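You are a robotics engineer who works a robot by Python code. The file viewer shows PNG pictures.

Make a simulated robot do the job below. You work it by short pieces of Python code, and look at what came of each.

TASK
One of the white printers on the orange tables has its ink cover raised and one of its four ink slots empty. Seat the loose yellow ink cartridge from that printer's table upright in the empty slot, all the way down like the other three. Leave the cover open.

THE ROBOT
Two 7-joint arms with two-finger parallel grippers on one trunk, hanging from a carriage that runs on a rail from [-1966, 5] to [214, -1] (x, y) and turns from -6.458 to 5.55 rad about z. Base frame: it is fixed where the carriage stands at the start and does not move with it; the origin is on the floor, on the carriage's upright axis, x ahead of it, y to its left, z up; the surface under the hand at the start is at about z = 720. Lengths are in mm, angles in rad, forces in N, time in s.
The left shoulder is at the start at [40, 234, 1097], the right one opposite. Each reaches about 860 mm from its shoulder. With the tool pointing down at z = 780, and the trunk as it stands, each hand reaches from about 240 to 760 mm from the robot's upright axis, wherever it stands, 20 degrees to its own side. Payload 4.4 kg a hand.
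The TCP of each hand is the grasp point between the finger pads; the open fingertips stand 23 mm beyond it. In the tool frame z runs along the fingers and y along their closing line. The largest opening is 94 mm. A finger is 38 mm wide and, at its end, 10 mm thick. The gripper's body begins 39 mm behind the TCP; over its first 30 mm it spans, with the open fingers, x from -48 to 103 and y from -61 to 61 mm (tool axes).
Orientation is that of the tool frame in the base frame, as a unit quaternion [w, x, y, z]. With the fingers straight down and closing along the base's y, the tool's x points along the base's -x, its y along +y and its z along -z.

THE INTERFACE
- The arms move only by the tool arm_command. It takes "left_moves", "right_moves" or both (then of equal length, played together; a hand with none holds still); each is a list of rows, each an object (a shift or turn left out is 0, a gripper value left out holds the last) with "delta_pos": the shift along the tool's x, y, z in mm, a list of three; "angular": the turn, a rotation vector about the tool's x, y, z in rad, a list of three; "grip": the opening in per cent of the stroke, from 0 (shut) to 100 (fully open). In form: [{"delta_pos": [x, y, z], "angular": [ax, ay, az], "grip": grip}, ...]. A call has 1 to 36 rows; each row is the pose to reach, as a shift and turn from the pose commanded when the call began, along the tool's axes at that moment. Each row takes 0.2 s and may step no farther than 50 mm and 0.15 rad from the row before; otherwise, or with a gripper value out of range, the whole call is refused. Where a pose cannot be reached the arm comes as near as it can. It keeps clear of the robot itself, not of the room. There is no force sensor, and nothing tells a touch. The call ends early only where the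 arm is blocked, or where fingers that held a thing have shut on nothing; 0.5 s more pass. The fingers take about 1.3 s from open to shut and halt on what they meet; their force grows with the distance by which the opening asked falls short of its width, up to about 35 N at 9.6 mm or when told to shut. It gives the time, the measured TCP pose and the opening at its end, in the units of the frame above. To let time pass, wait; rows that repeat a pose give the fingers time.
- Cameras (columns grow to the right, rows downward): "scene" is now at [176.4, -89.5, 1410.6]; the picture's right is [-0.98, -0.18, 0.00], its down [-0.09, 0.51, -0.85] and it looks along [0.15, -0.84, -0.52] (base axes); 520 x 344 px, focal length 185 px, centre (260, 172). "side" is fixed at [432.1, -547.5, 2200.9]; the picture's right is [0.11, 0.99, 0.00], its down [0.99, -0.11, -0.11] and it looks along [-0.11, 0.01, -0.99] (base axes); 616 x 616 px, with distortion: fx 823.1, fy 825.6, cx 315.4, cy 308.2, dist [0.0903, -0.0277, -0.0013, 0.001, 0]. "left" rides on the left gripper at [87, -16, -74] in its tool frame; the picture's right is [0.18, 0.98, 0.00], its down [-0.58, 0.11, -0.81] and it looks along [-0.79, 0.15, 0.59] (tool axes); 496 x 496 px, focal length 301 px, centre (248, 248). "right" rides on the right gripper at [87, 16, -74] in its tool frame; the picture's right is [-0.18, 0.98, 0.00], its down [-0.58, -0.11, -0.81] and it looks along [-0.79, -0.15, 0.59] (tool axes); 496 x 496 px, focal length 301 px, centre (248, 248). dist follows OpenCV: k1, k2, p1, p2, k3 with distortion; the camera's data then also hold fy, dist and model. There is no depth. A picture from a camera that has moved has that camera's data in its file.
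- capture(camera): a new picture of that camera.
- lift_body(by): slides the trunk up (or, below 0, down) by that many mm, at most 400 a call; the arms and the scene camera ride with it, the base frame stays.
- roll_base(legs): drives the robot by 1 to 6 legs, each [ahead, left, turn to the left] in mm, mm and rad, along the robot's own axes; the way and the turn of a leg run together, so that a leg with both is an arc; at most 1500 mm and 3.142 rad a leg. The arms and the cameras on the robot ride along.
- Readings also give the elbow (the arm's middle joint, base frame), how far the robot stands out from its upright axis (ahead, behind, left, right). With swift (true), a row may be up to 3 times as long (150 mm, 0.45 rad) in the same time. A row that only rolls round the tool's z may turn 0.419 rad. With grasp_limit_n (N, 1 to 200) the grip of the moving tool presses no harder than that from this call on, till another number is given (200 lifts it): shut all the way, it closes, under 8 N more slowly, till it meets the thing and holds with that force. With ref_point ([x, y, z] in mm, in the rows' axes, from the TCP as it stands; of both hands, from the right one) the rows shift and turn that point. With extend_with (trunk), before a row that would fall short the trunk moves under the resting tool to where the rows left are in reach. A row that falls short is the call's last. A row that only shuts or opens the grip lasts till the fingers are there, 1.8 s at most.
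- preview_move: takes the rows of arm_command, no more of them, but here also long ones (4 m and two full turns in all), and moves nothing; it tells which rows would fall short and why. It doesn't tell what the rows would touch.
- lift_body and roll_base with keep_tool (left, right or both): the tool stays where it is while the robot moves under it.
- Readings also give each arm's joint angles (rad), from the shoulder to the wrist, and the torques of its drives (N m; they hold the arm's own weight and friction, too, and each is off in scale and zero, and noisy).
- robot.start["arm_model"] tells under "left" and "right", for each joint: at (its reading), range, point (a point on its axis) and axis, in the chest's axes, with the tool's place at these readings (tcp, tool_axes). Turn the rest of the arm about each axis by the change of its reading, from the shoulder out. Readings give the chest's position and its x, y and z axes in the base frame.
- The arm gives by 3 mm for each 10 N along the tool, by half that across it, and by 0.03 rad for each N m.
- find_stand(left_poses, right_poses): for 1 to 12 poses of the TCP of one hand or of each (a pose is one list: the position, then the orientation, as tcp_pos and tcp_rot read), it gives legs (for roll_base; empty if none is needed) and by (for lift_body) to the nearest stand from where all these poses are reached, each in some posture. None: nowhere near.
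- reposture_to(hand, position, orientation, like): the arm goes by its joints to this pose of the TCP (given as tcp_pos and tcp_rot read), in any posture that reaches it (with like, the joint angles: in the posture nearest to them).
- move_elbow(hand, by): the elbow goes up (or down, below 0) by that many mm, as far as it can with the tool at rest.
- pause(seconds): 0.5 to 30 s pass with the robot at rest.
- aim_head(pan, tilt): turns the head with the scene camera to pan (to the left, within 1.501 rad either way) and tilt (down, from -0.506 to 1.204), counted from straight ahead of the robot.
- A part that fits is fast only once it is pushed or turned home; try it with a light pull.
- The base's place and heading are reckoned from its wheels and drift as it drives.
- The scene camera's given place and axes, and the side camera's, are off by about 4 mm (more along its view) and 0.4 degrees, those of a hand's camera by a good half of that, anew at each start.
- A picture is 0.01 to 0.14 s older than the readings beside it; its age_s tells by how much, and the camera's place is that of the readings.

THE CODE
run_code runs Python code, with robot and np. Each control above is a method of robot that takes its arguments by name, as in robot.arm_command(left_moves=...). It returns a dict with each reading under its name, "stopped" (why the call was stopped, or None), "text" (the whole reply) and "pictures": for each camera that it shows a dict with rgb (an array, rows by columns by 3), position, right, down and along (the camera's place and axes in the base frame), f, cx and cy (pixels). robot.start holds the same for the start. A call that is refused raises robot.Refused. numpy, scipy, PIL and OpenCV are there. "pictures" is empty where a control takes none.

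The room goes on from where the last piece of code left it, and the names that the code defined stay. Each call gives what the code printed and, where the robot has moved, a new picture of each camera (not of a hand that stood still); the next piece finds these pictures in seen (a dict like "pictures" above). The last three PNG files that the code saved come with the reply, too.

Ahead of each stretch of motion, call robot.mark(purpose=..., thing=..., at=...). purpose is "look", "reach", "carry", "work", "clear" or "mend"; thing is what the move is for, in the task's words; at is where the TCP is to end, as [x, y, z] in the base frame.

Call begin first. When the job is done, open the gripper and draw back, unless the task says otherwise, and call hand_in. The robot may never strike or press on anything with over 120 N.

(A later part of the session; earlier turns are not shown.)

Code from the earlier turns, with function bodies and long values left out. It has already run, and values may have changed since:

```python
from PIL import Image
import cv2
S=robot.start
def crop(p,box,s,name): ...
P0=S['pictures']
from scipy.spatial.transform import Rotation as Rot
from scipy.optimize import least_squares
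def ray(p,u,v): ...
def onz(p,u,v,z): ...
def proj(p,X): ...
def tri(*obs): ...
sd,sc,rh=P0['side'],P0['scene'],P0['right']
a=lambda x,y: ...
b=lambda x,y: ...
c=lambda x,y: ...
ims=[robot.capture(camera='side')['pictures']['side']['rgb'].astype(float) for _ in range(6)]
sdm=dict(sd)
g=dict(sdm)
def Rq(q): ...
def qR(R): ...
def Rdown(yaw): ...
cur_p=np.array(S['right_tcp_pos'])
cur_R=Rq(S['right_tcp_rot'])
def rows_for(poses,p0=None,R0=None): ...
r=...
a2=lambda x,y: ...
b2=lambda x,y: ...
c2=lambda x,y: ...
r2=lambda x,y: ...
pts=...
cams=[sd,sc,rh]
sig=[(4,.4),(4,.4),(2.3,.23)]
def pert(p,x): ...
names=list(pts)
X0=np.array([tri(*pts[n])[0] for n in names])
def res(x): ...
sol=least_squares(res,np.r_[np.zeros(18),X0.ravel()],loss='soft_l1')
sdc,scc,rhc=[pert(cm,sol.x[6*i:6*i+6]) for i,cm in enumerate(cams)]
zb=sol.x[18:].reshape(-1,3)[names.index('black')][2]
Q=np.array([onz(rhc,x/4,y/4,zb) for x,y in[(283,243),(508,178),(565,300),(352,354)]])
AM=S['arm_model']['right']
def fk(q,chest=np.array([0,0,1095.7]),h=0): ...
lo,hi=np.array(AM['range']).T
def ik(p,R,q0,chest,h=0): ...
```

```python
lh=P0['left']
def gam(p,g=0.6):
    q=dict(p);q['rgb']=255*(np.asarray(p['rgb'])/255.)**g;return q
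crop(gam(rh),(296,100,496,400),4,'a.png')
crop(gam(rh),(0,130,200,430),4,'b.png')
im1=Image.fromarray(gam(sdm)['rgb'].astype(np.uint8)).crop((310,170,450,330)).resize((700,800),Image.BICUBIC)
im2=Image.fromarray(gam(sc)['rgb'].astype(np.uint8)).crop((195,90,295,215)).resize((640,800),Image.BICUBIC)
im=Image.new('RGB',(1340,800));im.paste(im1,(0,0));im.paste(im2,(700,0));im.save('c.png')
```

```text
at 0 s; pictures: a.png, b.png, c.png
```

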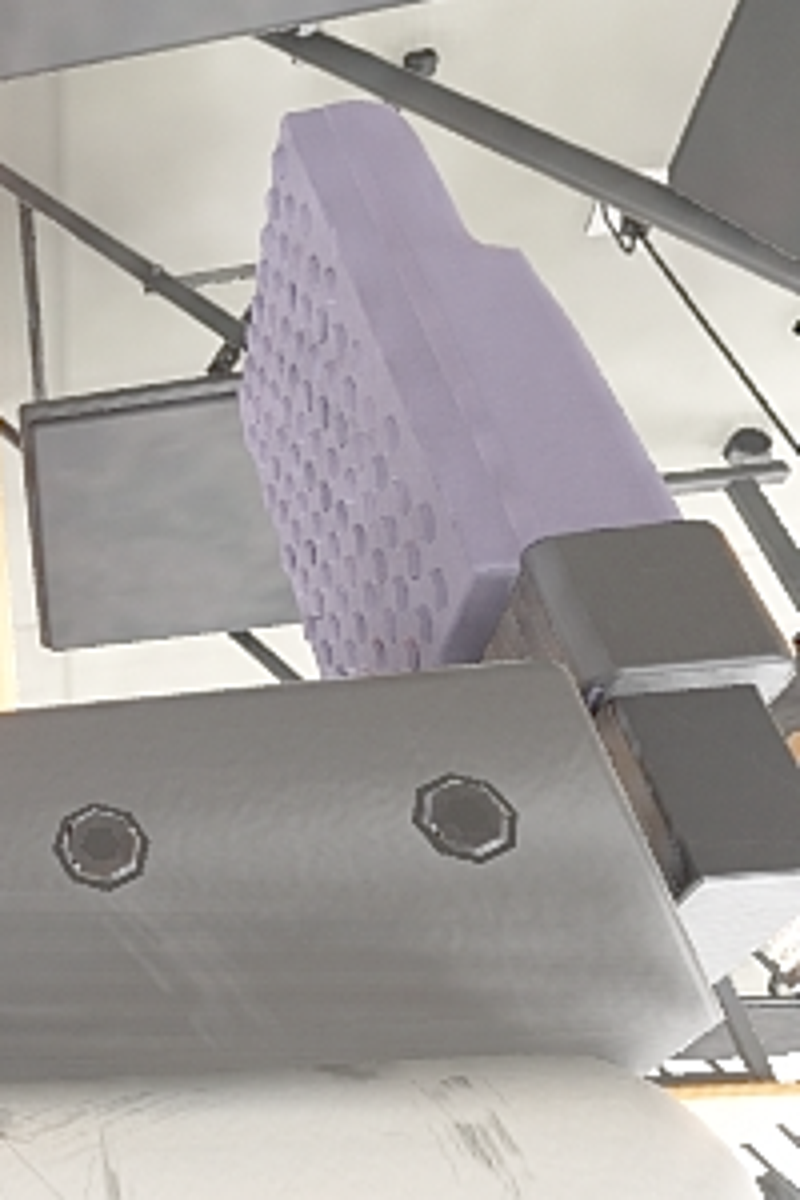

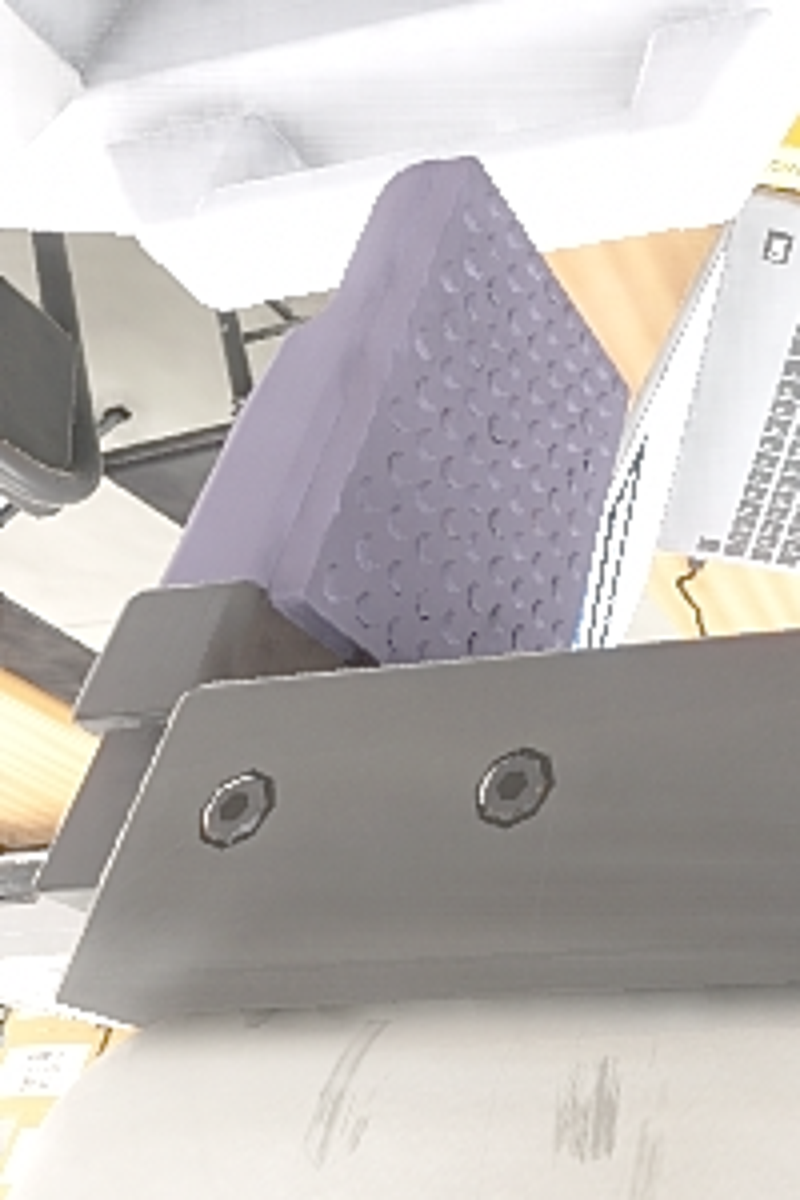

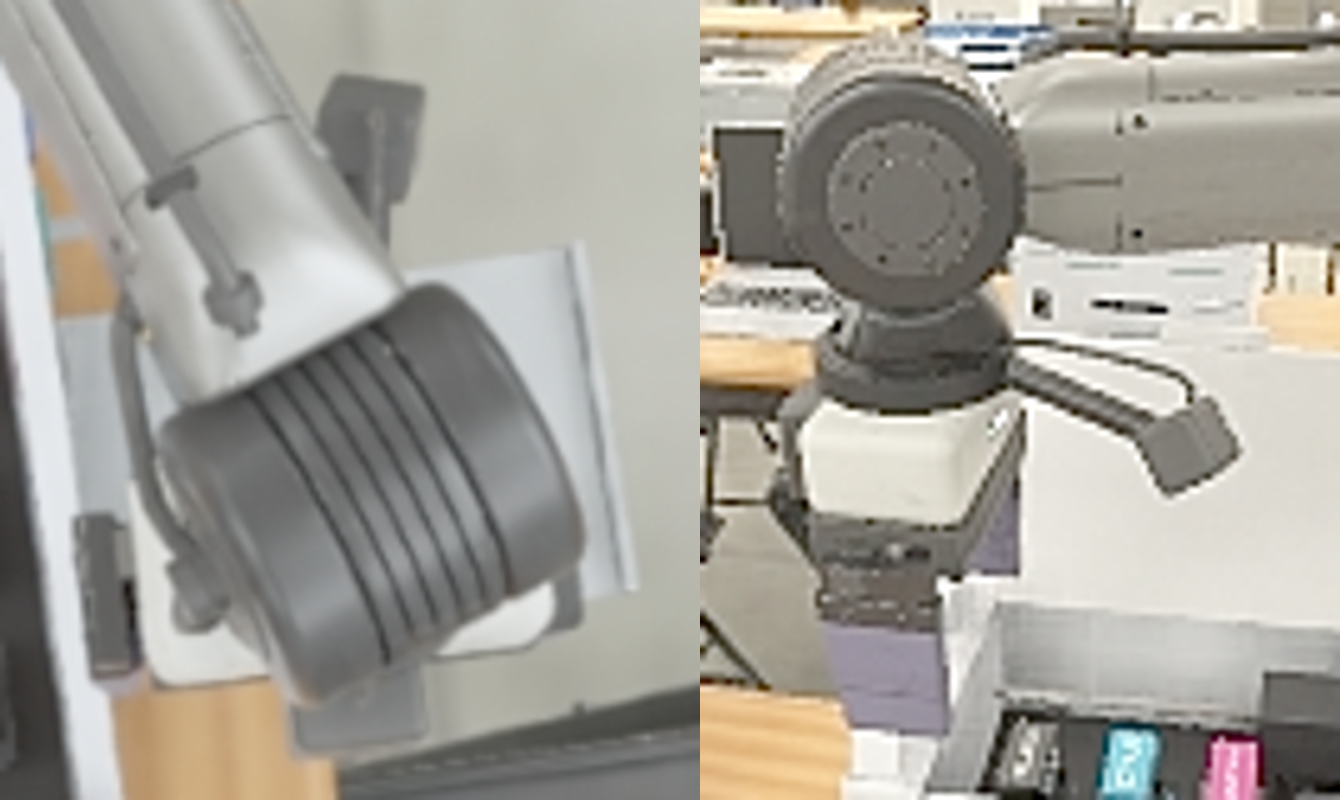

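```python
def totool(p,tp,tR):
    q=dict(p);q['position']=tR.inv().apply(np.array(p['position'])-tp)
    for k in('right','down','along'): q[k]=tR.inv().apply(p[k])
    return q
rt=totool(rh,cur_p,cur_R); print({k:v for k,v in rt.items() if k!='rgb'})
def onax(p,u,v,ax,val):
    o,d=ray(p,u,v);return o+d*(val-o[ax])/d[ax]
fa=lambda x,y:(296+x/4,100+y/4); fb=lambda x,y:(x/4,130+y/4)
def sym(p1,p2):
    f=lambda X:np.r_[proj(rt,X)[0]-p1,proj(rt,X*[1,-1,1])[0]-p2]
    s=least_squares(f,np.array([19,47,0.]));return s.x,s.fun
for n,p1,p2 in[('tip',(287,114),(476,157)),('tipfar',(238,400),(630,392)),('padbase',(477,568),(305,597)),('step',(520,250),(288,338)),('block',(712,521),(135,594)),('block2',(792,658),(73,720)),('plate',(560,660),(195,686)),('plate2',(722,1018),(58,1000)),('screw',(466,817),(237,808)),('screw2',(101,846),(514,787))]:
    print(n,*sym(fa(*p1),fb(*p2)))
# body from side cam
st=totool(sdc,cur_p,cur_R)
for x,y in[(150,680),(552,625),(135,480),(300,748),(428,735),(90,675),(582,628)]: print(onax(st,310+x/5,170+y/5,2,-85))
print('bay')
for n,(x,y),z in[('frontwall inner',(545,0),990),('fw inner2',(725,438),990),('fw outer',(652,0),990),('side top a',(84,604),992),('side top b',(775,455),992),('ear in',(655,548),1029),('ear in2',(765,528),1029),('ear in3',(108,662),1029),('ear in4',(250,632),1029),('rim',(297,128),932),('rim',(565,55),932)]:
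    print(n,onz(rhc,x/4,y/4,z))
for n,(x,y),z in[('fw inner',(812,255),990),('fw inner',(903,845),990),('fw outer',(938,845),990),('side top near',(420,246),992),('side top near',(805,192),992),('far',(502,900),992),('far',(903,845),992),('ear',(490,178),1029),('ear',(745,142),1029),('ear out',(445,110),1029),('ear out',(720,72),1029),('far outer',(950,975),992),('floor',(810,255),910),('floor',(560,292),910)]:
    print(n,onz(sdc,100+x/4,120+y/4,z))
for x,y in[(243,230),(722,155),(762,432),(287,505),(283,257),(692,195),(717,402),(310,467)]: print(onz(sdc,235+x/12,180+y/12,931))
Q=np.array([onz(sdc,*b(*q)[1:],786) for q in [(248,268),(578,360),(545,527),(202,432)]]);print(Q,Q.mean(0))
```

```text
{'position': array([ 88.97,  16.13, -74.47]), 'right': array([-0.19,  0.98,  0.  ]), 'down': array([-0.58, -0.11, -0.81]), 'along': array([-0.79, -0.15,  0.59]), 'f': 300.7, 'cx': 248.0, 'cy': 248.0, 'age_s': 0.025}
tip [28.15 43.18 12.89] [ 0.03  0.2  -0.04 -0.23]
tipfar [-2.55 41.96 11.07] [ 0.16  1.27 -0.18 -1.41]
padbase [ 27.68  43.58 -32.47] [ 0.09  0.84 -0.1  -1.  ]
step [29.01 53.52 -7.91] [ 0.13  0.89 -0.15 -1.07]
block [ 29.75  55.2  -32.31] [ 0.05  0.48 -0.06 -0.6 ]
block2 [ 30.04  55.02 -41.57] [ 0.1   1.12 -0.13 -1.43]
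plate [ 33.57  42.96 -42.29] [ 0.02  0.24 -0.03 -0.29]
plate2 [ 33.67  43.05 -59.7 ] [ 0.06  1.15 -0.07 -1.46]
screw [ 34.5   35.94 -50.55] [ 0.04  0.54 -0.05 -0.65]
screw2 [ 34.27  19.8  -50.49] [ 0.03  0.37 -0.03 -0.41]
[-24.6  -50.07 -85.  ]
[-22.64  46.09 -85.  ]
[ 23.26 -47.96 -85.  ]
[-44.72 -16.74 -85.  ]
[-45.16  13.68 -85.  ]
[-21.77 -64.06 -85.  ]
[-24.17  53.04 -85.  ]
bay
frontwall inner [ 262.18 -516.61  990.  ]
fw inner2 [ 333.25 -514.47  990.  ]
fw outer [ 265.16 -500.53  990.  ]
side top a [ 342.76 -668.52  992.  ]
side top b [ 337.43 -505.24  992.  ]
ear in [ 330.86 -521.37 1029.  ]
ear in2 [ 330.65 -500.64 1029.  ]
ear in3 [ 334.99 -637.19 1029.  ]
ear in4 [ 333.76 -605.01 1029.  ]
rim [ 283.59 -596.21  932.  ]
rim [ 282.19 -536.42  932.  ]
fw inner [ 116.27 -528.35  990.  ]
fw inner [ 339.93 -519.78  990.  ]
fw outer [ 341.39 -506.95  990.  ]
side top near [  97.11 -673.67  992.  ]
side top near [  92.7 -528.3  992. ]
far [ 343.43 -668.51  992.  ]
far [ 340.08 -519.83  992.  ]
ear [  85.2  -642.04 1029.  ]
ear [  82.25 -548.53 1029.  ]
ear out [  58.46 -655.63 1029.  ]
ear out [  55.5  -554.72 1029.  ]
far outer [ 389.37 -508.19  992.  ]
floor [  95.38 -527.84  910.  ]
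floor [  99.11 -628.69  910.  ]
[ 116.93 -604.65  931.  ]
[ 114.06 -541.26  931.  ]
[ 151.12 -540.15  931.  ]
[ 153.74 -602.85  931.  ]
[ 121.07 -599.84  931.  ]
[ 118.89 -545.75  931.  ]
[ 146.51 -545.55  931.  ]
[ 149.08 -599.33  931.  ]
[[ 526.79 -623.83  786.  ]
 [ 544.72 -579.02  786.  ]
 [ 566.99 -586.19  786.  ]
 [ 548.51 -632.69  786.  ]] [ 546.75 -605.43  786.  ]
at 0 s; pictures: none, as the robot has not moved
```

```python
from scipy.spatial.transform import Slerp
TILT=12
def Rg(yaw,tilt=TILT): return Rdown(yaw)*Rot.from_euler('y',-tilt,degrees=True)
print(Rg(0).as_matrix())
boxes=[((50,-800,720),(395,-500,1030)),((95,-715,990),(350,-665,1158)),((578,-800,720),(860,-660,978))]
def dbox(P):
    return min(np.min(np.linalg.norm(np.maximum(np.maximum(np.array(l)-P,P-np.array(h)),0),axis=1)) for l,h in boxes)
way=[([505,-545,1040],165,TILT),([520,-592,890],158,TILT),([547,-605,786],158,TILT),([500,-570,1080],150,TILT),([350,-540,1130],80,TILT),([134,-572,1070],1.5,TILT),([134,-572,966],1.5,TILT)]
def sim(bx,h,bz,verbose=True):
    ch=np.array([bx,0,1095.7+bz]);q=np.array(AM['at']);p0,R0,_=fk(q,ch,h);print('stand',bx,h,bz,p0)
    for p,y,t in way:
        sl=Slerp([0,1],Rot.concatenate([R0,Rg(y,t)]))
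        for s in np.linspace(0,1,9)[1:]:
            q,e=ik(p0+(np.array(p)-p0)*s,sl(s),q,ch,h)
        p0,R0=np.array(p),Rg(y,t);J=fk(q,ch,h)[2]
        P=np.vstack([np.linspace(J[i],J[j],12) for i,j in[(1,3),(3,4),(4,5)]])
        print(p,q,round(e,1),J[3].round(),'clr',round(dbox(P)))
for st_ in[(0,0,0),(100,0,80),(200,-0.35,0),(200,-0.35,100),(200,-0.7,100)]: sim(*st_)
print(robot.preview_move(right_moves=rows_for([(p,Rg(y,t),None) for p,y,t in way]))['text'])
```

```text
[[ 0.98  0.   -0.21]
 [ 0.   -1.   -0.  ]
 [-0.21  0.   -0.98]]
stand 0 0 0 [ 305.3 -456.1 1146. ]
[505, -545, 1040] [-0.43  2.15  0.18  1.58  2.02 -1.1   0.41] 0.0 [ 154. -546. 1273.] clr 137
[520, -592, 890] [-0.82  2.11  0.22  1.44  1.99 -0.82  0.45] 0.0 [ 205. -552. 1209.] clr 66
[547, -605, 786] [-1.15  2.37  0.01  1.23  2.67 -0.49  0.03] 5.3 [ 299. -495. 1177.] clr 40
[500, -570, 1080] [-0.41  2.57 -0.3   1.51  2.66 -0.87  0.23] 0.0 [ 190. -446. 1368.] clr 181
[350, -540, 1130] [ 0.04  2.57 -0.38  1.9   2.3  -1.15  1.71] 0.0 [  56. -448. 1404.] clr 205
[134, -572, 1070] [ 0.59  2.57 -0.97  2.17  2.15 -1.32  2.84] 0.0 [-113. -460. 1355.] clr 117
[134, -572, 966] [ 0.54  2.41 -1.15  2.25  1.93 -1.08  3.  ] 0.0 [ -83. -506. 1324.] clr 94
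stand 100 0 80 [ 405.3 -456.1 1226. ]
[505, -545, 1040] [ 0.13  1.83 -0.28  1.94  1.64 -1.17  0.59] 0.0 [ 159. -599. 1267.] clr 112
[520, -592, 890] [ 0.04  1.46 -0.29  1.71  1.3  -1.17  0.6 ] 0.0 [ 172. -605. 1126.] clr 40
[547, -605, 786] [ 0.2   1.17 -0.4   1.44  1.1  -1.16  0.45] 0.0 [ 200. -574. 1027.] clr 0
[500, -570, 1080] [ 0.25  1.82 -0.29  1.89  1.64 -1.32  0.79] 0.0 [ 148. -600. 1264.] clr 119
[350, -540, 1130] [ 0.51  2.3  -0.65  2.24  1.87 -1.27  1.96] 0.0 [  47. -526. 1394.] clr 205
[134, -572, 1070] [ 1.2   2.57 -1.37  2.31  1.74 -1.57  2.88] 0.0 [-136. -464. 1288.] clr 117
[134, -572, 966] [ 1.27  2.47 -1.71  2.31  1.48 -1.38  2.96] 0.0 [-123. -492. 1252.] clr 94
stand 200 -0.35 0 [ 330.39 -533.13 1146.  ]
[505, -545, 1040] [-0.37  2.21  0.26  1.94  1.99 -1.01  0.43] 0.0 [ 162. -549. 1300.] clr 142
[520, -592, 890] [-0.75  2.22  0.22  1.82  1.82 -0.71  0.57] 0.0 [ 227. -572. 1244.] clr 74
[547, -605, 786] [-1.11  2.3   0.32  1.62  1.81 -0.52  0.57] 0.0 [ 294. -573. 1184.] clr 36
[500, -570, 1080] [-0.3   2.26  0.22  1.86  2.05 -1.09  0.6 ] 0.0 [ 154. -537. 1318.] clr 157
[350, -540, 1130] [ 0.18  2.54 -0.24  2.16  2.21 -1.16  1.66] 0.0 [  58. -431. 1400.] clr 205
[134, -572, 1070] [ 0.65  2.57 -0.94  2.24  2.07 -1.32  2.6 ] 0.0 [ -77. -388. 1346.] clr 117
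[134, -572, 966] [ 0.6   2.41 -1.15  2.32  1.81 -1.1   2.77] 0.0 [ -64. -443. 1317.] clr 94
stand 200 -0.35 100 [ 330.39 -533.13 1246.  ]
[505, -545, 1040] [-0.59  2.18  0.25  1.99  1.78 -0.83  0.56] 0.0 [ 191. -569. 1362.] clr 150
[520, -592, 890] [-1.05  2.24  0.29  1.74  1.66 -0.53  0.69] 0.0 [ 268. -580. 1290.] clr 78
[547, -605, 786] [-1.15  2.54 -0.    1.65  2.14 -0.13  0.44] 57.9 [ 363. -533. 1293.] clr 78
[500, -570, 1080] [-0.46  2.57 -0.13  1.94  2.33 -0.55  0.42] 0.0 [ 242. -485. 1462.] clr 183
[350, -540, 1130] [-0.02  2.57 -0.36  2.29  2.06 -0.81  1.79] 0.0 [ 117. -446. 1503.] clr 205
[134, -572, 1070] [ 0.22  2.57 -1.11  2.32  2.04 -0.75  2.6 ] 0.0 [  32. -430. 1491.] clr 117
[134, -572, 966] [-0.03  2.33 -1.12  2.3   1.68 -0.5   2.96] 0.0 [  77. -514. 1433.] clr 94
stand 200 -0.7 100 [ 139.68 -545.52 1246.  ]
[505, -545, 1040] [-1.02  2.57  0.73  1.69  1.94 -0.86  0.4 ] 0.0 [ 181. -534. 1347.] clr 155
[520, -592, 890] [-1.15  2.57  0.54  1.64  1.83 -0.56  0.51] 62.7 [ 191. -548. 1303.] clr 69
[547, -605, 786] [-1.15  2.57  0.42  1.69  1.76 -0.38  0.57] 153.8 [ 188. -549. 1300.] clr 24
[500, -570, 1080] [-0.98  2.53  0.78  1.64  1.92 -0.99  0.62] 0.0 [ 165. -535. 1354.] clr 164
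[350, -540, 1130] [-0.53  2.44  0.45  2.05  1.93 -1.11  1.9 ] 0.0 [  64. -495. 1435.] clr 205
[134, -572, 1070] [-0.09  2.27 -0.31  2.19  1.93 -1.08  2.84] 0.0 [ -70. -462. 1425.] clr 117
[134, -572, 966] [-0.45  2.26 -0.29  2.17  1.74 -0.79  3.  ] 0.0 [ -12. -512. 1392.] clr 94
right hand would fall short: row 3 (row 3: joint 1 at its end (1 is at the shoulder); short by 6.0 mm and 0.0 rad; another posture of the arm reaches the last pose; with extend_with the robot looks for a place from which the rows are in reach)
at 0 s; pictures: scene, side
```

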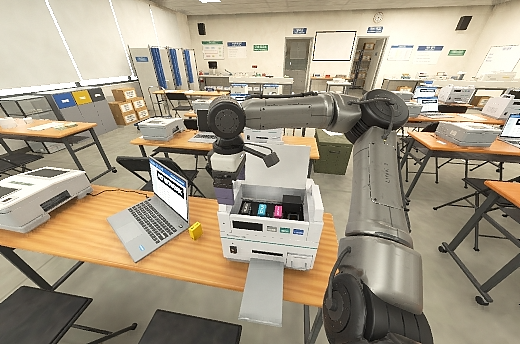

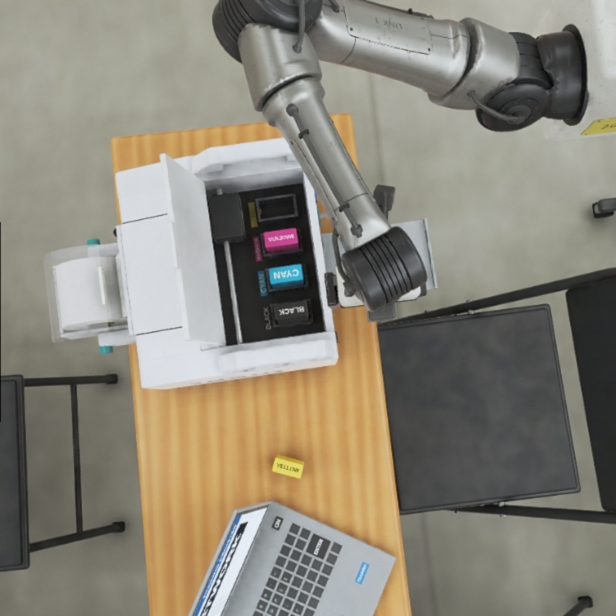

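```python
TILT=10
def Rg(yaw,tilt=10): return Rdown(yaw)*Rot.from_euler('y',-tilt,degrees=True)
def sim2(bx,h,bz,bx2=None,h2=None):
    ch=np.array([bx,0,1095.7+bz]);q=np.array(AM['at']);p0,R0,_=fk(q,ch,h);print('stand',bx,h,bz,p0)
    for k,(p,y) in enumerate([([515,-560,1010],165),([525,-596,880],158),([547,-605,786],158),([515,-580,1000],158),([480,-560,1090],130),([134,-572,1070],1.5),([134,-572,966],1.5)]):
        if k==5 and bx2 is not None:
            ch[0]=bx2; h=h if h2 is None else h2; p0,R0,_=fk(q,ch,h)
        sl=Slerp([0,1],Rot.concatenate([R0,Rg(y)]))
        for s in np.linspace(0,1,9)[1:]:
            q,e=ik(p0+(np.array(p)-p0)*s,sl(s),q,ch,h)
        p0,R0=np.array(p),Rg(y);J=fk(q,ch,h)[2]
        P=np.vstack([np.linspace(J[i],J[j],12) for i,j in[(1,3),(3,4),(4,5)]])
        print(p,q,round(e,1),J[3].round(),'clr',round(dbox(P)),'elb',round(dbox(J[3:5])))
for st_ in[(205,0,0,20),(205,0,-80,20),(205,0,80,20),(205,-0.2,0),(205,-0.3,-80),(205,0.2,0,0,0)]: sim2(*st_)
# feasible swivels at pick
rng=np.random.default_rng(0)
for bx,h,bz in[(205,0,0),(205,-0.3,0),(0,0,0)]:
    ch=np.array([bx,0,1095.7+bz]);print(bx,h,bz);L=[]
    for _ in range(40):
        q,e=ik(np.array([547,-605,786]),Rg(158),rng.uniform(lo,hi),ch,h)
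        if e<1:
            J=fk(q,ch,h)[2];P=np.vstack([np.linspace(J[i],J[j],12) for i,j in[(1,3),(3,4),(4,5)]]);L.append((J[3][0],J[3].round(),q,round(dbox(P))))
    for l in sorted(L,key=lambda l:l[0])[::2]: print(l[1:])
```

```text
0.0 [-106. -503. 1299.] clr 94 elb 189
stand 205 0 -80 [ 510.3 -456.1 1066. ]
[515, -560, 1010] [ 0.62  2.12 -0.56  2.01  1.96 -1.34  0.39] 0.0 [ 161. -563. 1178.] clr 90 elb 90
[525, -596, 880] [ 0.56  2.01 -0.84  2.    1.74 -1.07  0.51] 0.0 [ 189. -583. 1144.] clr 45 elb 61
[547, -605, 786] [ 0.48  1.84 -0.92  1.9   1.57 -0.95  0.57] 0.0 [ 228. -602. 1090.] clr 0 elb 16
[515, -580, 1000] [ 0.62  2.12 -0.6   1.98  1.93 -1.32  0.47] 0.0 [ 162. -564. 1176.] clr 83 elb 83
[480, -560, 1090] [ 0.57  2.33 -0.45  1.97  2.1  -1.43  0.89] 0.0 [ 136. -516. 1239.] clr 154 elb 159
[134, -572, 1070] [ 0.81  2.57 -0.82  2.08  2.18 -1.65  2.84] 0.0 [-144. -458. 1239.] clr 118 elb 230
[134, -572, 966] [ 0.86  2.48 -1.06  2.22  1.99 -1.44  2.94] 0.0 [-142. -485. 1210.] clr 94 elb 188
stand 205 0 80 [ 510.3 -456.1 1226. ]
[515, -560, 1010] [ 0.51  2.02 -0.87  2.12  1.67 -0.95  0.51] 0.0 [ 194. -582. 1309.] clr 115 elb 132
[525, -596, 880] [ 0.4   1.8  -1.02  1.92  1.44 -0.78  0.67] 0.0 [ 238. -605. 1235.] clr 47 elb 47
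[547, -605, 786] [ 0.36  1.57 -1.05  1.71  1.32 -0.74  0.66] 0.0 [ 270. -609. 1154.] clr 18 elb 40
[515, -580, 1000] [ 0.51  2.01 -0.91  2.06  1.65 -0.95  0.6 ] 0.0 [ 195. -584. 1303.] clr 102 elb 122
[480, -560, 1090] [ 0.54  2.22 -0.78  2.18  1.8  -1.08  1.06] 0.0 [ 156. -546. 1366.] clr 174 elb 205
[134, -572, 1070] [ 0.42  2.57 -1.18  2.27  2.1  -0.92  2.81] 0.0 [ -50. -463. 1453.] clr 118 elb 285
[134, -572, 966] [ 0.17  2.36 -1.26  2.27  1.88 -0.59  3.  ] 0.0 [  27. -519. 1419.] clr 94 elb 203
stand 205 -0.2 0 [ 413.6  -507.66 1146.  ]
[515, -560, 1010] [-0.07  1.97 -0.02  1.99  1.82 -1.17  0.48] 0.0 [ 169. -585. 1237.] clr 96 elb 96
[525, -596, 880] [-0.47  1.9   0.05  1.89  1.63 -0.92  0.61] 0.0 [ 210. -601. 1192.] clr 49 elb 49
[547, -605, 786] [-0.95  2.02  0.23  1.72  1.63 -0.65  0.63] 0.0 [ 282. -596. 1169.] clr 30 elb 51
[515, -580, 1000] [-0.09  1.98 -0.06  1.95  1.81 -1.14  0.55] 0.0 [ 172. -583. 1241.] clr 88 elb 92
[480, -560, 1090] [ 0.13  2.17 -0.13  2.01  1.98 -1.25  1.01] 0.0 [ 140. -543. 1306.] clr 164 elb 176
[134, -572, 1070] [ 1.23  2.57 -1.11  2.25  1.88 -1.75  2.66] 0.0 [-119. -405. 1209.] clr 118 elb 214
[134, -572, 966] [ 1.31  2.53 -1.44  2.33  1.64 -1.57  2.72] 0.0 [-123. -418. 1174.] clr 94 elb 159
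stand 205 -0.3 -80 [ 361.88 -525.95 1066.  ]
[515, -560, 1010] [-0.25  2.19  0.22  1.85  2.08 -1.18  0.34] 0.0 [ 166. -547. 1226.] clr 112 elb 116
[525, -596, 880] [-0.51  2.15  0.15  1.83  1.92 -0.91  0.48] 0.0 [ 206. -570. 1184.] clr 59 elb 71
[547, -605, 786] [-0.82  2.2   0.23  1.73  1.87 -0.71  0.5 ] 0.0 [ 263. -576. 1146.] clr 20 elb 59
[515, -580, 1000] [-0.26  2.19  0.18  1.82  2.06 -1.16  0.43] 0.0 [ 169. -549. 1224.] clr 100 elb 108
[480, -560, 1090] [-0.05  2.35  0.11  1.83  2.2  -1.3   0.86] 0.0 [ 138. -502. 1278.] clr 169 elb 185
[134, -572, 1070] [ 0.9   2.57 -0.82  2.12  2.12 -1.69  2.57] 0.0 [-105. -383. 1220.] clr 118 elb 224
[134, -572, 966] [ 0.96  2.5  -1.08  2.28  1.92 -1.49  2.68] 0.0 [-113. -406. 1190.] clr 94 elb 170
stand 205 0.2 0 [ 594.83 -386.35 1146.  ]
[515, -560, 1010] [ 0.88  2.34 -1.13  2.14  1.86 -1.09  0.33] 0.0 [ 174. -539. 1260.] clr 119 elb 129
[525, -596, 880] [ 0.84  2.16 -1.43  2.04  1.63 -0.81  0.51] 0.0 [ 227. -571. 1220.] clr 67 elb 69
[547, -605, 786] [ 0.81  1.95 -1.58  1.89  1.49 -0.65  0.6 ] 0.0 [ 284. -590. 1171.] clr 29 elb 54
[515, -580, 1000] [ 0.87  2.33 -1.17  2.1   1.84 -1.07  0.42] 0.0 [ 178. -542. 1258.] clr 107 elb 121
[480, -560, 1090] [ 0.79  2.54 -0.97  2.15  2.01 -1.2   0.84] 0.0 [ 145. -490. 1315.] clr 176 elb 204
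[134, -572, 1070] [ 0.62  2.57 -0.98  2.18  2.15 -1.3   2.84] 0.0 [-121. -460. 1349.] clr 118 elb 256
[134, -572, 966] [ 0.58  2.41 -1.17  2.25  1.92 -1.07  2.99] 0.0 [ -92. -505. 1320.] clr 94 elb 190
205 0 0
(array([ 201., -549.,  895.]), array([-0.35,  0.96,  0.5 ,  1.83,  0.97, -1.61,  0.32]), 0)
(array([ 214., -607., 1058.]), array([-1.15,  1.39,  0.79,  1.83,  1.3 , -1.09,  0.56]), 0)
(array([ 216., -521.,  854.]), array([-0.23,  0.83,  0.54,  1.83,  0.85, -1.75,  0.21]), 0)
(array([ 228., -610., 1090.]), array([ 1.4 ,  1.69, -1.86,  1.83,  1.36, -0.98,  0.6 ]), 0)
(array([ 242., -610., 1116.]), array([ 0.69,  1.7 , -1.23,  1.83, -1.73,  0.88, -2.52]), 0)
(array([ 243., -610., 1117.]), array([ 0.65,  1.7 , -1.2 ,  1.83,  1.41, -0.87,  0.62]), 0)
(array([ 267., -456.,  793.]), array([-0.01,  0.58,  0.67,  1.83,  0.55, -1.97, -0.06]), 0)
(array([ 284., -438.,  782.]), array([ 0.05,  0.52,  0.71,  1.83, -2.68,  2.01,  3.  ]), 0)
(array([ 443., -513., 1252.]), array([-0.8 ,  2.35, -0.56,  1.83,  0.41,  0.11,  2.18]), 87)
(array([ 453., -505., 1253.]), array([-0.82,  2.38, -0.57,  1.83,  0.72,  0.14,  1.9 ]), 87)
(array([ 455., -504., 1253.]), array([2.31, 0.76, 2.57, 1.83, 0.76, 0.14, 1.86]), 87)
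(array([ 455., -503., 1253.]), array([2.31, 0.75, 2.57, 1.83, 0.77, 0.14, 1.85]), 87)
(array([ 468., -494., 1252.]), array([ 2.28,  0.72,  2.55,  1.83, -2.14, -0.18, -1.49]), 87)
(array([ 505., -461., 1244.]), array([-0.97,  2.54, -0.66,  1.83,  1.35,  0.34,  1.41]), 87)
(array([ 579., -381., 1186.]), array([ 1.89,  0.34,  2.28,  1.83, -1.48, -0.74, -1.79]), 87)
(array([ 601., -345., 1141.]), array([1.75, 0.23, 2.16, 1.83, 1.77, 0.95, 1.39]), 87)
205 -0.3 0
(array([ 194., -578.,  941.]), array([ 0.53,  1.07, -0.57,  1.65, -2.07,  1.46, -2.72]), 0)
(array([ 207., -537.,  873.]), array([ 0.38,  0.85, -0.19,  1.65,  0.86, -1.69,  0.27]), 0)
(array([ 217., -518.,  852.]), array([ 0.36,  0.76, -0.08,  1.65,  0.77, -1.76,  0.2 ]), 0)
(array([ 219., -608., 1071.]), array([ 1.47,  1.23, -1.87,  1.65, -1.74,  1.03, -2.56]), 0)
(array([ 230., -607., 1095.]), array([ 1.67,  1.19, -2.13,  1.65,  1.46, -0.95,  0.59]), 0)
(array([ 243., -604., 1118.]), array([ 1.83,  1.14, -2.36,  1.65, -1.62,  0.86, -2.54]), 2)
(array([ 260., -599., 1142.]), array([ 1.95,  1.08, -2.57,  1.65, -1.54,  0.76, -2.54]), 15)
(array([ 276., -437.,  796.]), array([ 0.39,  0.43,  0.26,  1.65, -2.79,  1.97,  3.  ]), 0)
(array([ 303., -408.,  788.]), array([ 0.43,  0.31,  0.37,  1.65,  0.19, -2.  , -0.28]), 11)
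(array([ 342., -550., 1216.]), array([-1.02,  2.4 ,  0.05,  1.65,  2.11, -0.37,  0.39]), 66)
(array([ 369., -529., 1227.]), array([-1.02,  2.51, -0.06,  1.65,  2.44, -0.28,  0.14]), 79)
(array([ 401., -323.,  809.]), array([ 0.64, -0.01,  0.76,  1.65, -0.36, -1.96, -0.76]), 84)
(array([ 505., -384., 1195.]), array([1.91, 0.07, 2.5 , 1.65, 1.41, 0.62, 1.67]), 87)
(array([ 524., -268.,  963.]), array([ 1.2 , -0.28,  1.52,  1.65,  2.1 ,  1.5 ,  1.85]), 87)
(array([ 539., -276., 1016.]), array([ 1.37, -0.27,  1.74,  1.65,  1.96,  1.34,  1.76]), 87)
(array([ 543., -282., 1041.]), array([ 1.44, -0.25,  1.84,  1.65,  1.9 ,  1.26,  1.73]), 87)
0 0 0
(array([ 197., -548.,  962.]), array([ 0.75,  1.04, -0.67,  1.17, -2.03,  1.39, -2.81]), 0)
(array([ 198., -557.,  985.]), array([ 0.86,  1.1 , -0.89,  1.17,  1.22, -1.31,  0.37]), 0)
(array([ 201., -527.,  925.]), array([ 0.63,  0.93, -0.34,  1.17,  0.91, -1.52,  0.25]), 0)
(array([ 210., -504.,  896.]), array([ 0.59,  0.81, -0.12,  1.17,  0.72, -1.62,  0.16]), 0)
(array([ 216., -492.,  886.]), array([ 0.58,  0.76, -0.02,  1.17,  0.63, -1.66,  0.11]), 0)
(array([ 219., -563., 1069.]), array([ 1.48,  1.15, -1.91,  1.17, -1.51,  1.01, -2.72]), 0)
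(array([ 230., -559., 1090.]), array([ 1.64,  1.11, -2.18,  1.17,  1.76, -0.92,  0.41]), 0)
(array([ 252., -544., 1124.]), array([ 1.83,  1.02, -2.57,  1.17, -1.13,  0.78, -2.8 ]), 10)
(array([ 337., -330.,  887.]), array([ 0.91,  0.19,  0.98,  1.17, -0.56, -1.69, -0.62]), 59)
(array([ 376., -391., 1157.]), array([1.83, 0.38, 2.57, 1.17, 0.85, 0.66, 2.37]), 73)
(array([ 376., -391., 1157.]), array([ 1.83,  0.38,  2.57,  1.17, -2.29, -0.66, -0.78]), 73)
(array([ 397., -350., 1124.]), array([ 1.71,  0.25,  2.31,  1.17, -1.9 , -0.83, -0.93]), 84)
(array([ 400., -297., 1007.]), array([1.34, 0.08, 1.68, 1.17, 1.89, 1.29, 2.21]), 87)
(array([ 405., -324., 1088.]), array([1.59, 0.17, 2.1 , 1.17, 1.48, 0.99, 2.17]), 87)
at 0 s; pictures: none, as the robot has not moved
```

```python
AM=S['arm_model']['left']; lo,hi=np.array(AM['range']).T
def sim3(bx,h,bz):
    ch=np.array([bx,0,1095.7+bz]);q=np.array(AM['at']);p0,R0,_=fk(q,ch,h);print('stand',bx,h,bz,p0)
    for k,(p,y) in enumerate([([470,-520,1090],140),([525,-596,880],158),([547,-605,786],158),([515,-580,1000],158),([480,-560,1090],130),([134,-572,1070],1.5),([134,-572,966],1.5)]):
        sl=Slerp([0,1],Rot.concatenate([R0,Rg(y)]))
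        for s in np.linspace(0,1,9)[1:]:
            q,e=ik(p0+(np.array(p)-p0)*s,sl(s),q,ch,h)
        p0,R0=np.array(p),Rg(y);J=fk(q,ch,h)[2]
        P=np.vstack([np.linspace(J[i],J[j],12) for i,j in[(1,3),(3,4),(4,5)]])
        print(p,q,round(e,1),J[3].round(),'clr',round(dbox(P)),'elb',round(dbox(J[3:5])))
for st_ in[(205,-1.57,0),(205,-1.4,0),(205,-1.25,0),(100,-1.57,0),(0,-1.57,0)]: sim3(*st_)
```

```text
stand 205 -1.57 0 [ 180.36 -447.92 1201.1 ]
[470, -520, 1090] [ 1.7   0.82 -1.31  1.79  1.57 -1.95  1.83] 0.0 [ 693. -314. 1140.] clr 211 elb 296
[525, -596, 880] [ 1.39  0.8  -1.45  1.52  1.28 -1.61  1.89] 0.0 [ 687. -318. 1049.] clr 104 elb 251
[547, -605, 786] [ 1.26  0.78 -1.5   1.38  1.21 -1.43  1.83] 0.0 [ 680. -316. 1010.] clr 87 elb 244
[515, -580, 1000] [ 1.57  0.81 -1.39  1.59  1.41 -1.82  1.93] 0.0 [ 691. -319. 1100.] clr 160 elb 276
[480, -560, 1090] [ 1.7   0.78 -1.32  1.65  1.51 -1.9   1.54] 0.0 [ 682. -323. 1140.] clr 192 elb 289
[134, -572, 1070] [ 1.65  0.06 -1.29  1.2   1.61 -1.71 -0.39] 0.0 [ 432. -414. 1134.] clr 118 elb 135
[134, -572, 966] [ 1.5   0.1  -1.37  1.28  1.51 -1.58 -0.38] 0.0 [ 445. -415. 1075.] clr 61 elb 61
stand 205 -1.4 0 [ 256.49 -445.63 1201.1 ]
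[470, -520, 1090] [ 1.71  0.58 -1.34  1.64  1.53 -1.9   1.74] 0.0 [ 676. -289. 1149.] clr 211 elb 298
[525, -596, 880] [ 1.43  0.53 -1.48  1.32  1.28 -1.59  1.8 ] 0.0 [ 661. -302. 1049.] clr 104 elb 251
[547, -605, 786] [ 1.3   0.5  -1.53  1.17  1.21 -1.43  1.72] 0.0 [ 650. -300. 1006.] clr 87 elb 251
[515, -580, 1000] [ 1.59  0.55 -1.42  1.41  1.39 -1.78  1.84] 0.0 [ 667. -301. 1107.] clr 160 elb 269
[480, -560, 1090] [ 1.71  0.54 -1.35  1.48  1.49 -1.85  1.44] 0.0 [ 662. -300. 1150.] clr 192 elb 289
[134, -572, 1070] [ 1.68 -0.19 -1.3   0.96  1.61 -1.69 -0.55] 0.0 [ 406. -370. 1144.] clr 118 elb 148
[134, -572, 966] [ 1.52 -0.15 -1.39  1.05  1.52 -1.56 -0.52] 0.0 [ 420. -375. 1084.] clr 74 elb 78
stand 205 -1.25 0 [ 322.51 -432.93 1201.1 ]
[470, -520, 1090] [ 1.73  0.38 -1.36  1.48  1.52 -1.86  1.64] 0.0 [ 655. -266. 1158.] clr 211 elb 300
[525, -596, 880] [ 1.45  0.29 -1.51  1.12  1.28 -1.56  1.7 ] 0.0 [ 629. -286. 1053.] clr 104 elb 238
[547, -605, 786] [ 1.33  0.25 -1.55  0.94  1.23 -1.4   1.6 ] 0.0 [ 612. -286. 1007.] clr 87 elb 234
[515, -580, 1000] [ 1.61  0.32 -1.45  1.22  1.38 -1.74  1.74] 0.0 [ 639. -283. 1114.] clr 160 elb 261
[480, -560, 1090] [ 1.73  0.32 -1.38  1.3   1.48 -1.81  1.34] 0.0 [ 637. -278. 1159.] clr 192 elb 287
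[134, -572, 1070] [ 1.83 -0.4  -1.55  0.71  1.91 -1.56 -0.73] 2.4 [ 375. -324. 1181.] clr 119 elb 190
[134, -572, 966] [ 1.67 -0.37 -1.66  0.81  1.84 -1.41 -0.7 ] 0.0 [ 388. -335. 1128.] clr 94 elb 125
stand 100 -1.57 0 [  75.36 -447.92 1201.1 ]
[470, -520, 1090] [ 1.68  1.01 -1.29  1.74  1.52 -1.94  1.57] 0.0 [ 636. -262. 1130.] clr 211 elb 283
[525, -596, 880] [ 1.37  0.94 -1.42  1.42  1.28 -1.56  1.66] 0.0 [ 619. -282. 1052.] clr 104 elb 233
[547, -605, 786] [ 1.24  0.89 -1.46  1.25  1.24 -1.37  1.59] 0.0 [ 606. -287. 1015.] clr 87 elb 231
[515, -580, 1000] [ 1.55  0.96 -1.36  1.5   1.37 -1.79  1.68] 0.0 [ 625. -279. 1098.] clr 160 elb 251
[480, -560, 1090] [ 1.69  0.95 -1.3   1.59  1.47 -1.89  1.29] 0.0 [ 622. -279. 1132.] clr 192 elb 270
[134, -572, 1070] [ 1.62  0.32 -1.26  1.41  1.64 -1.74 -0.42] 0.0 [ 423. -404. 1124.] clr 118 elb 130
[134, -572, 966] [ 1.47  0.35 -1.33  1.48  1.53 -1.6  -0.43] 0.0 [ 435. -401. 1067.] clr 59 elb 59
stand 0 -1.57 0 [ -24.64 -447.92 1201.1 ]
[470, -520, 1090] [ 1.7   1.14 -1.3   1.61  1.46 -1.91  1.3 ] 0.0 [ 562. -221. 1127.] clr 211 elb 271
[525, -596, 880] [ 1.38  1.01 -1.43  1.23  1.31 -1.49  1.41] 0.0 [ 536. -261. 1058.] clr 104 elb 200
[547, -605, 786] [ 1.24  0.93 -1.45  1.02  1.31 -1.3   1.31] 0.0 [ 517. -276. 1020.] clr 87 elb 188
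[515, -580, 1000] [ 1.57  1.05 -1.37  1.33  1.35 -1.73  1.43] 0.0 [ 544. -253. 1101.] clr 160 elb 225
[480, -560, 1090] [ 1.7   1.06 -1.32  1.44  1.43 -1.86  1.03] 0.0 [ 547. -246. 1131.] clr 192 elb 252
[134, -572, 1070] [ 1.62  0.54 -1.26  1.51  1.69 -1.76 -0.53] 0.0 [ 401. -376. 1122.] clr 118 elb 134
[134, -572, 966] [ 1.46  0.58 -1.33  1.59  1.57 -1.61 -0.54] 0.0 [ 413. -369. 1068.] clr 67 elb 73
at 0 s; pictures: none, as the robot has not moved
```

```python
robot.mark(purpose='reach',thing='yellow ink cartridge',at=[-25,-448,1201])
r=robot.roll_base(legs=[[0,0,-1.55]]);print(r['text'])
robot.mark(purpose='look',thing='yellow ink cartridge and empty ink slot',at=r['left_tcp_pos'])
r=robot.aim_head(pan=0.5,tilt=0.8);print(r['text'])
```

```text
t: 4.0
left_tcp_pos: [-10.2, -448.6, 1201.6]
left_tcp_rot: [0.0, 0.695, 0.719, 0.001]
left_gripper_width: 94.1
left_joint angles: [1.868, 0.152, -1.175, 1.515, 1.868, -2.011, 1.491]
left_joint torques: [18.99, 2.62, 6.23, -5.05, 0.02, -0.42, 0.09]
left_elbow: [275.8, -385.8, 1219.9]
right_tcp_pos: [-445.2, -320.8, 1146.6]
right_tcp_rot: [0.001, 0.695, 0.719, 0.001]
right_gripper_width: 94.0
right_joint angles: [0.393, 2.136, -0.119, 2.098, 2.18, -1.571, 0.379]
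right_joint torques: [3.99, 14.36, 7.86, -4.44, 0.18, 0.06, 0.05]
right_elbow: [-553.9, -10.7, 1289.7]
trunk travel left (down, up): [-234.0, 536.0]
robot x, y, heading: [-4.2, 0.4, -1.533]
stands out: [496.0, 94.0, 335.0, 634.0]
chest position: [-0.8, -0.0, 1095.7]
chest axes: [[0.0345, -0.9994, -0.0001], [0.9994, 0.0345, -0.0002], [0.0002, -0.0001, 1.0]]
head pan, tilt: [-1.391, 0.546]
t: 6.3
left_tcp_pos: [-9.6, -448.3, 1202.4]
left_tcp_rot: [-0.001, 0.695, 0.719, 0.0]
left_gripper_width: 94.1
left_joint angles: [1.868, 0.152, -1.175, 1.517, 1.868, -2.011, 1.491]
left_joint torques: [19.02, 2.37, 6.05, -5.0, 0.07, -0.46, 0.06]
left_elbow: [275.7, -386.1, 1215.2]
right_tcp_pos: [-443.9, -321.2, 1146.3]
right_tcp_rot: [0.001, 0.695, 0.719, 0.001]
right_gripper_width: 94.0
right_joint angles: [0.391, 2.136, -0.117, 2.096, 2.18, -1.571, 0.379]
right_joint torques: [4.6, 14.24, 7.71, -4.26, 0.23, 0.1, 0.07]
right_elbow: [-551.2, -12.5, 1288.7]
trunk travel left (down, up): [-234.0, 536.0]
robot x, y, heading: [-4.2, 0.4, -1.533]
stands out: [496.0, 94.0, 335.0, 634.0]
chest position: [-0.5, -0.1, 1095.7]
chest axes: [[0.0354, -0.9994, 0.0], [0.9994, 0.0354, 0.0], [0.0, 0.0, 1.0]]
head pan, tilt: [0.499, 0.799]
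at 6 s; pictures: scene, right, left, side
```

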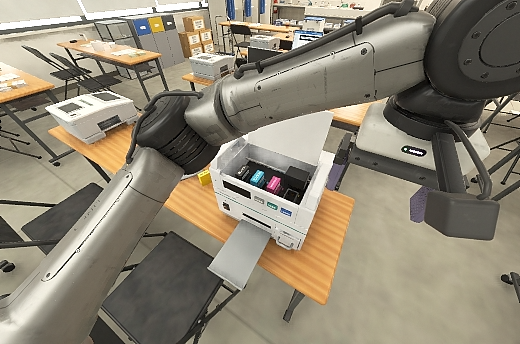

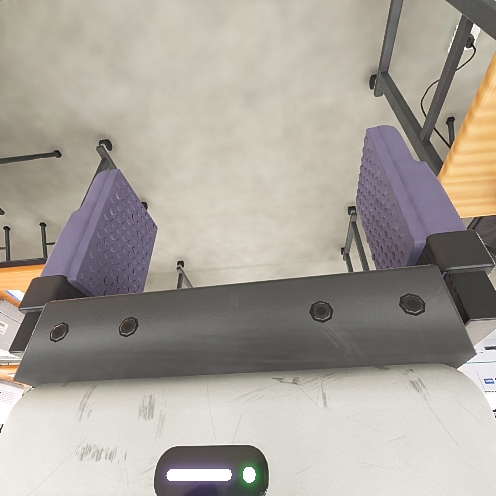

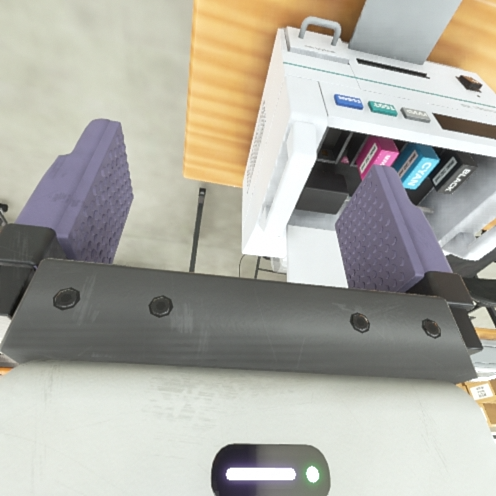

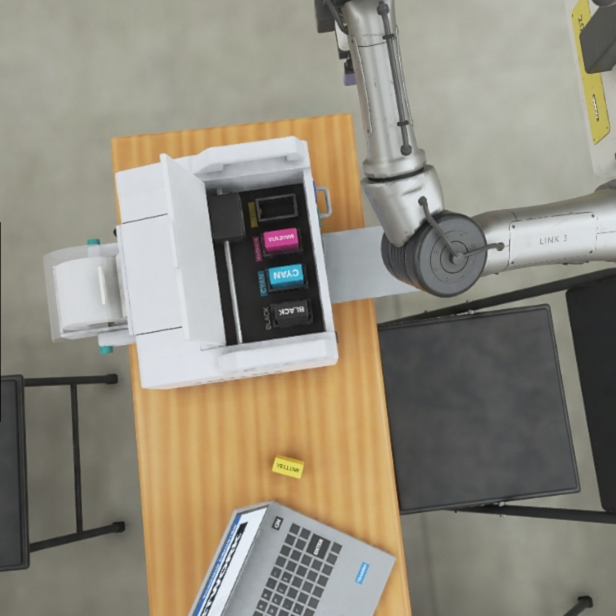

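```python
from scipy.interpolate import PchipInterpolator
V=[dict(seen['left'])]; V[0]['tcp']=(np.array(r['left_tcp_pos']),Rq(r['left_tcp_rot'])); SC1=seen['scene']
cmd_p=np.array(r['left_tcp_pos']); cmd_R=Rq(r['left_tcp_rot'])
def path(W,step=42,astep=0.12,nmin=3):
    # W: rows of x,y,z,yaw,tilt ; smooth spline with eased ends
    W=np.array(W,float); w=np.array([1,1,1,np.radians(1)*step/astep,np.radians(1)*step/astep])
    met=lambda D:np.maximum(np.linalg.norm((D*w)[:,:3],axis=1),np.linalg.norm((D*w)[:,3:],axis=1))
    s=np.r_[0,np.cumsum(met(np.diff(W,axis=0)))]; f=PchipInterpolator(s,W)
    u=np.linspace(0,s[-1],400);L=np.r_[0,np.cumsum(met(np.diff(f(u),axis=0)))]
    n=max(nmin,int(np.ceil(L[-1]/step+1.6)))
    v=np.minimum(1,np.minimum((np.arange(n)+1)*0.42,(n-np.arange(n))*0.36));t=np.cumsum(v)/v.sum()*L[-1]
    return f(np.interp(t,L,u))
def go(W,grip=None,dry=False,**kw):
    global cmd_p,cmd_R,cmd_w,r
    pk={k:kw.pop(k) for k in('step','astep','nmin') if k in kw}
    Pp=path([cmd_w]+list(W),**pk)
    rows=rows_for([(x[:3],Rg(x[3],x[4]),grip) for x in Pp],cmd_p,cmd_R)
    if dry: print(len(rows),robot.preview_move(left_moves=rows)['text']);return Pp
    r=robot.arm_command(left_moves=rows,**kw)
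    cmd_w=list(Pp[-1]);cmd_p=Pp[-1][:3].copy();cmd_R=Rg(*Pp[-1][3:]);rep()
def rep():
    M=Rq(r['left_tcp_rot']).as_matrix()
    print('stopped',r['stopped'],'t',r['t'],'pos',r['left_tcp_pos'],'yaw %.2f tilt %.2f roll %.2f'%(np.degrees(np.arctan2(M[0,1],-M[1,1])),np.degrees(np.arcsin(-M[2,0])),np.degrees(np.arcsin(M[2,1]))),'w',r['left_gripper_width'],'\n elbow',r['left_elbow'],'q',r['left_joint angles'],'tau',r['left_joint torques'],'chest',r['chest position'])
def snap(n=4):
    cs=[robot.capture(camera='left')['pictures']['left'] for _ in range(n)]
    p=dict(cs[-1]);p['rgb']=np.mean([c_['rgb'].astype(float) for c_ in cs],0);p['tcp']=(np.array(r['left_tcp_pos']),Rq(r['left_tcp_rot']));V.append(p);return p
M=cmd_R.as_matrix();cmd_w=list(cmd_p)+[np.degrees(np.arctan2(M[1,0],M[0,0])),0];print(cmd_w)
go([[200,-555,1150,120,4],[500,-590,1085,153,9],[545,-603,970,158,10],[547,-605,786,158,10]],dry=True)
robot.mark(purpose='reach',thing='yellow ink cartridge',at=[547,-605,786])
go([[200,-555,1150,120,4]])
p=snap();crop(gam(p,0.7),(0,0,496,300),3,'a.png')
```

```text
[np.float64(-9.6), np.float64(-448.3), np.float64(1202.4), np.float64(91.94473295110059), 0]
23 every row is in reach
stopped None t 8.4 pos [200.8, -556.2, 1148.6] yaw 120.10 tilt 4.36 roll 0.00 w 94.1 
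 elbow [423.7, -324.6, 1234.7] q [2.009, 0.579, -1.639, 1.491, 1.848, -1.761, 1.41] tau [20.07, -2.64, 6.26, -5.45, -0.12, -0.45, 0.15] chest [-0.6, -0.2, 1096.0]
at 8 s; pictures: scene, left, side, a.png
```

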